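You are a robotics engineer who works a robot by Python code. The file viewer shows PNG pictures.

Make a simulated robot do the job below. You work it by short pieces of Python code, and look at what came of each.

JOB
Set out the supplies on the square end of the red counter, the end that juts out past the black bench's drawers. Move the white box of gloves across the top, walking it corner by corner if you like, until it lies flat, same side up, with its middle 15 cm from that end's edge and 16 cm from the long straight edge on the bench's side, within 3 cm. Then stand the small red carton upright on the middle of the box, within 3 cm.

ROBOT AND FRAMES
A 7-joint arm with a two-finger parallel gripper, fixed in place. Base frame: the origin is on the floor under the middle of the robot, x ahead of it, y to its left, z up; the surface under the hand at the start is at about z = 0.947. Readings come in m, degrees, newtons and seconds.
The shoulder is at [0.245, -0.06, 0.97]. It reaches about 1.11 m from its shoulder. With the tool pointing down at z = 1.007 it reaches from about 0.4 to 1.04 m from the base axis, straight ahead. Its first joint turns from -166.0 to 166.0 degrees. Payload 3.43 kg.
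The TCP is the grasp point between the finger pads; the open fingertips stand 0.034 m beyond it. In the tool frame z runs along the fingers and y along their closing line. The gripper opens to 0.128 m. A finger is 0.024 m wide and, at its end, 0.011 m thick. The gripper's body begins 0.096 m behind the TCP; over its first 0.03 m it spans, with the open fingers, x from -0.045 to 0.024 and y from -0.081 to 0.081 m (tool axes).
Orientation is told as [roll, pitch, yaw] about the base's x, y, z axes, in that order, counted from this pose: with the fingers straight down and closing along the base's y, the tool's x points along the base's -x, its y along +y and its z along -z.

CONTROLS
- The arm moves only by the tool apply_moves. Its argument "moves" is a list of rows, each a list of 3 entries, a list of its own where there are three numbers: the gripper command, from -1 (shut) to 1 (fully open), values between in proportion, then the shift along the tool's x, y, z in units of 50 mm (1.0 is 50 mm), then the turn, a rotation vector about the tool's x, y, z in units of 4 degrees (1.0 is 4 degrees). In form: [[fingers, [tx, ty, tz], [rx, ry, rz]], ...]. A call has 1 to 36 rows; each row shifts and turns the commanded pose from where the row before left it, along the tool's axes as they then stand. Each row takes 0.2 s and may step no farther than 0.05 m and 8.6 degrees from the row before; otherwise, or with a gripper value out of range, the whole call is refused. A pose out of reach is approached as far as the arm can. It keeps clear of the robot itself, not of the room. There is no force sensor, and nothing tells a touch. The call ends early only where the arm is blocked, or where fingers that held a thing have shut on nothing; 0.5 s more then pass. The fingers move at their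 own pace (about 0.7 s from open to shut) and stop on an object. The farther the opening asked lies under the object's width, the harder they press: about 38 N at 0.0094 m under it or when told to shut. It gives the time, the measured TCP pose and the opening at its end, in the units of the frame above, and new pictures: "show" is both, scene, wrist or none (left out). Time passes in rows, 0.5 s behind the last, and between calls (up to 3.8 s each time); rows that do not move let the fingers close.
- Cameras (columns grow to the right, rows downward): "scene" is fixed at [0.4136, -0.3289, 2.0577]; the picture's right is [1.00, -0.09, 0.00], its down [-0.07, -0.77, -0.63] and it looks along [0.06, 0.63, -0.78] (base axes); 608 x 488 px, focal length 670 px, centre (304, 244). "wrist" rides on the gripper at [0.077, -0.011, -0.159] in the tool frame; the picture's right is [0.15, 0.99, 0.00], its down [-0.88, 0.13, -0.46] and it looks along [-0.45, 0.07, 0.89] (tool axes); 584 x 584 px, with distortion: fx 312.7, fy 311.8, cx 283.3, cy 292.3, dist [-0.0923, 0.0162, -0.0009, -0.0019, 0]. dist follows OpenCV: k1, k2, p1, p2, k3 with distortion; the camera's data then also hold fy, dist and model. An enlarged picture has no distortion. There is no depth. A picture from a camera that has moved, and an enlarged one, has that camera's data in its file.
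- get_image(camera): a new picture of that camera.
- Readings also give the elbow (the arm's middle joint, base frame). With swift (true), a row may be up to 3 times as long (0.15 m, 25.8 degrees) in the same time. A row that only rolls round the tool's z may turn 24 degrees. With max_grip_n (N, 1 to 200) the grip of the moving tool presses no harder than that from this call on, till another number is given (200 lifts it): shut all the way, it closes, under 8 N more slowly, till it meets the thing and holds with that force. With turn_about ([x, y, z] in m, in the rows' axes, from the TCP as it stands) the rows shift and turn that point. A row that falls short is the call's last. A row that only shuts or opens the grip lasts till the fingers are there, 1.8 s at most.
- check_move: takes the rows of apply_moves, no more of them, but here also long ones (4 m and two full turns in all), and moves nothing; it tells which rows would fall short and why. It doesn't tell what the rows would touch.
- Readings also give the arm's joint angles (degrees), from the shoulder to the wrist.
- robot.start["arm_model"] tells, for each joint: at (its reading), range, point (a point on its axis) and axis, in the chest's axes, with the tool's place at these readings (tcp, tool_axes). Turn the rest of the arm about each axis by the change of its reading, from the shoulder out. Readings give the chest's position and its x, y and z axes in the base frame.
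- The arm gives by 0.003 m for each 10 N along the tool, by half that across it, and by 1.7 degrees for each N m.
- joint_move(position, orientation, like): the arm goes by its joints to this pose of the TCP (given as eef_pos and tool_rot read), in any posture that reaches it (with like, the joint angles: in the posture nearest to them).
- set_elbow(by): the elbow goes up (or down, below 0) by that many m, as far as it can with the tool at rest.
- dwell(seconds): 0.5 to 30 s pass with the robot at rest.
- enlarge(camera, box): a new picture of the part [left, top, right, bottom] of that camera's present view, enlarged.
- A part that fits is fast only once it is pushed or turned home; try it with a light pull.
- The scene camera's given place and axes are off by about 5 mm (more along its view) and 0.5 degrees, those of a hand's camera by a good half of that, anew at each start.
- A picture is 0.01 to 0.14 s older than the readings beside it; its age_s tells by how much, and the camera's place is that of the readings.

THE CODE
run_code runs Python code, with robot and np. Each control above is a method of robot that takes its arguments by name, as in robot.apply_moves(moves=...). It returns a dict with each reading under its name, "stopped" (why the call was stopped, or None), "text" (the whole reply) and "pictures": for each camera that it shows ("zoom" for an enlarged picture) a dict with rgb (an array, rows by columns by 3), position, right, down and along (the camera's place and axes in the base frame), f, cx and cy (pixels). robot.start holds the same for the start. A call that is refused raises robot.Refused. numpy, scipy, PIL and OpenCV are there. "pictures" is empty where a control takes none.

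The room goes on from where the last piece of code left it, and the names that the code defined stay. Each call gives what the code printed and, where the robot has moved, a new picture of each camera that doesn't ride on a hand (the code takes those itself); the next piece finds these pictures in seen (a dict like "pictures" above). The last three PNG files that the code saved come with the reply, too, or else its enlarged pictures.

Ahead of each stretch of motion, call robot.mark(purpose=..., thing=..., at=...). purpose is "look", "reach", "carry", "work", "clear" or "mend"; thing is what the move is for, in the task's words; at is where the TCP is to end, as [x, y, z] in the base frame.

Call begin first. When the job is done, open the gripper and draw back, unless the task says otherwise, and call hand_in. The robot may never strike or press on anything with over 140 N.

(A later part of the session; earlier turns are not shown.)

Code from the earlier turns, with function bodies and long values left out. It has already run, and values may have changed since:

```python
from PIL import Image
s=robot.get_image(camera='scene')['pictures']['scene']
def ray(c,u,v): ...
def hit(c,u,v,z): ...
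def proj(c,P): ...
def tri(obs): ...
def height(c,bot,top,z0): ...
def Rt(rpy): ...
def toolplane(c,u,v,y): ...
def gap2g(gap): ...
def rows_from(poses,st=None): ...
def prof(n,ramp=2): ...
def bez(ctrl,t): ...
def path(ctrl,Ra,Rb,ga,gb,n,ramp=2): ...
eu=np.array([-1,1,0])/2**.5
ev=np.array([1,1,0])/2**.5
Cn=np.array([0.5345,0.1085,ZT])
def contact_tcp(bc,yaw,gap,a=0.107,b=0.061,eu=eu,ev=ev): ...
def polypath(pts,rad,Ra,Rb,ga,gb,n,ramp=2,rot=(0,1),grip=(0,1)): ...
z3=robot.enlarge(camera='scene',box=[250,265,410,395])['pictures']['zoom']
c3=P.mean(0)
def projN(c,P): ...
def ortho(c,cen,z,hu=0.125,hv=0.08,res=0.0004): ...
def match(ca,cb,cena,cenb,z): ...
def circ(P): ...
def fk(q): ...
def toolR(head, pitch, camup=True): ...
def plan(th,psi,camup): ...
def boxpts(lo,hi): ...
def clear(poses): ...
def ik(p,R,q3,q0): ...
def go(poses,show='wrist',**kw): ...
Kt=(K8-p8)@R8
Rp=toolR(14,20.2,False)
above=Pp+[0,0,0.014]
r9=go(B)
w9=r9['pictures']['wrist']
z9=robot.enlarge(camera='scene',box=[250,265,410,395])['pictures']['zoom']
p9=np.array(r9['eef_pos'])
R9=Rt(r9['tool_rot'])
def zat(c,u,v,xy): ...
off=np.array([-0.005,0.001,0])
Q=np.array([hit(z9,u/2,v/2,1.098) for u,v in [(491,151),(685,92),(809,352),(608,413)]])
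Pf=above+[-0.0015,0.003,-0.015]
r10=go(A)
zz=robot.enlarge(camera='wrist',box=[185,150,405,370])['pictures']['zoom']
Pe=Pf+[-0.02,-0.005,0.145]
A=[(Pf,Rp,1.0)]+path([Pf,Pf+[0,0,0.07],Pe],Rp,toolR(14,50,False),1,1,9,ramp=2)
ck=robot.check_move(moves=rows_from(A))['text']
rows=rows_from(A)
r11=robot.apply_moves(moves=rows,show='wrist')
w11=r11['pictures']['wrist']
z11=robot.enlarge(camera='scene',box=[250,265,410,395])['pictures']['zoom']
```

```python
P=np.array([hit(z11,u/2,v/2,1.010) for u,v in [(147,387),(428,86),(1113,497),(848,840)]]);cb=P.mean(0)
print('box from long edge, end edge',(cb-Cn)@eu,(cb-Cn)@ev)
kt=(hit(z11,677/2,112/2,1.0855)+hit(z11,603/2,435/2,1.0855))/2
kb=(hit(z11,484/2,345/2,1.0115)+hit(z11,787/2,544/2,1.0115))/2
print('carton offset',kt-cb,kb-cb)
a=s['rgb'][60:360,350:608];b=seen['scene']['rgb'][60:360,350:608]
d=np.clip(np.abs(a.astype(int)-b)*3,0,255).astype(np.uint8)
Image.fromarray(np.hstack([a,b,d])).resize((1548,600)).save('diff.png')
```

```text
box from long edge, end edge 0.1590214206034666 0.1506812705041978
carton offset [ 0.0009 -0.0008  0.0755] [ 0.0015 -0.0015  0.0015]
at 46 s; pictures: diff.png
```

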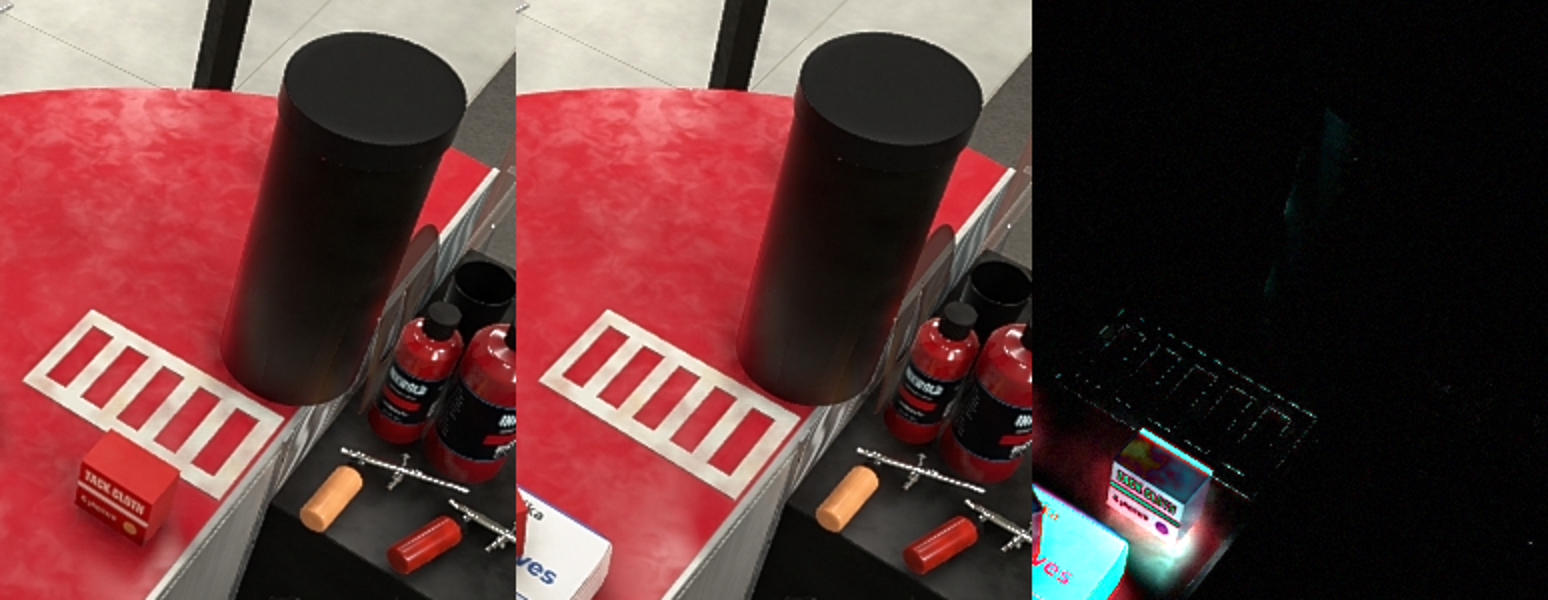

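Request:
hand_in()

```text
Handed in.
```

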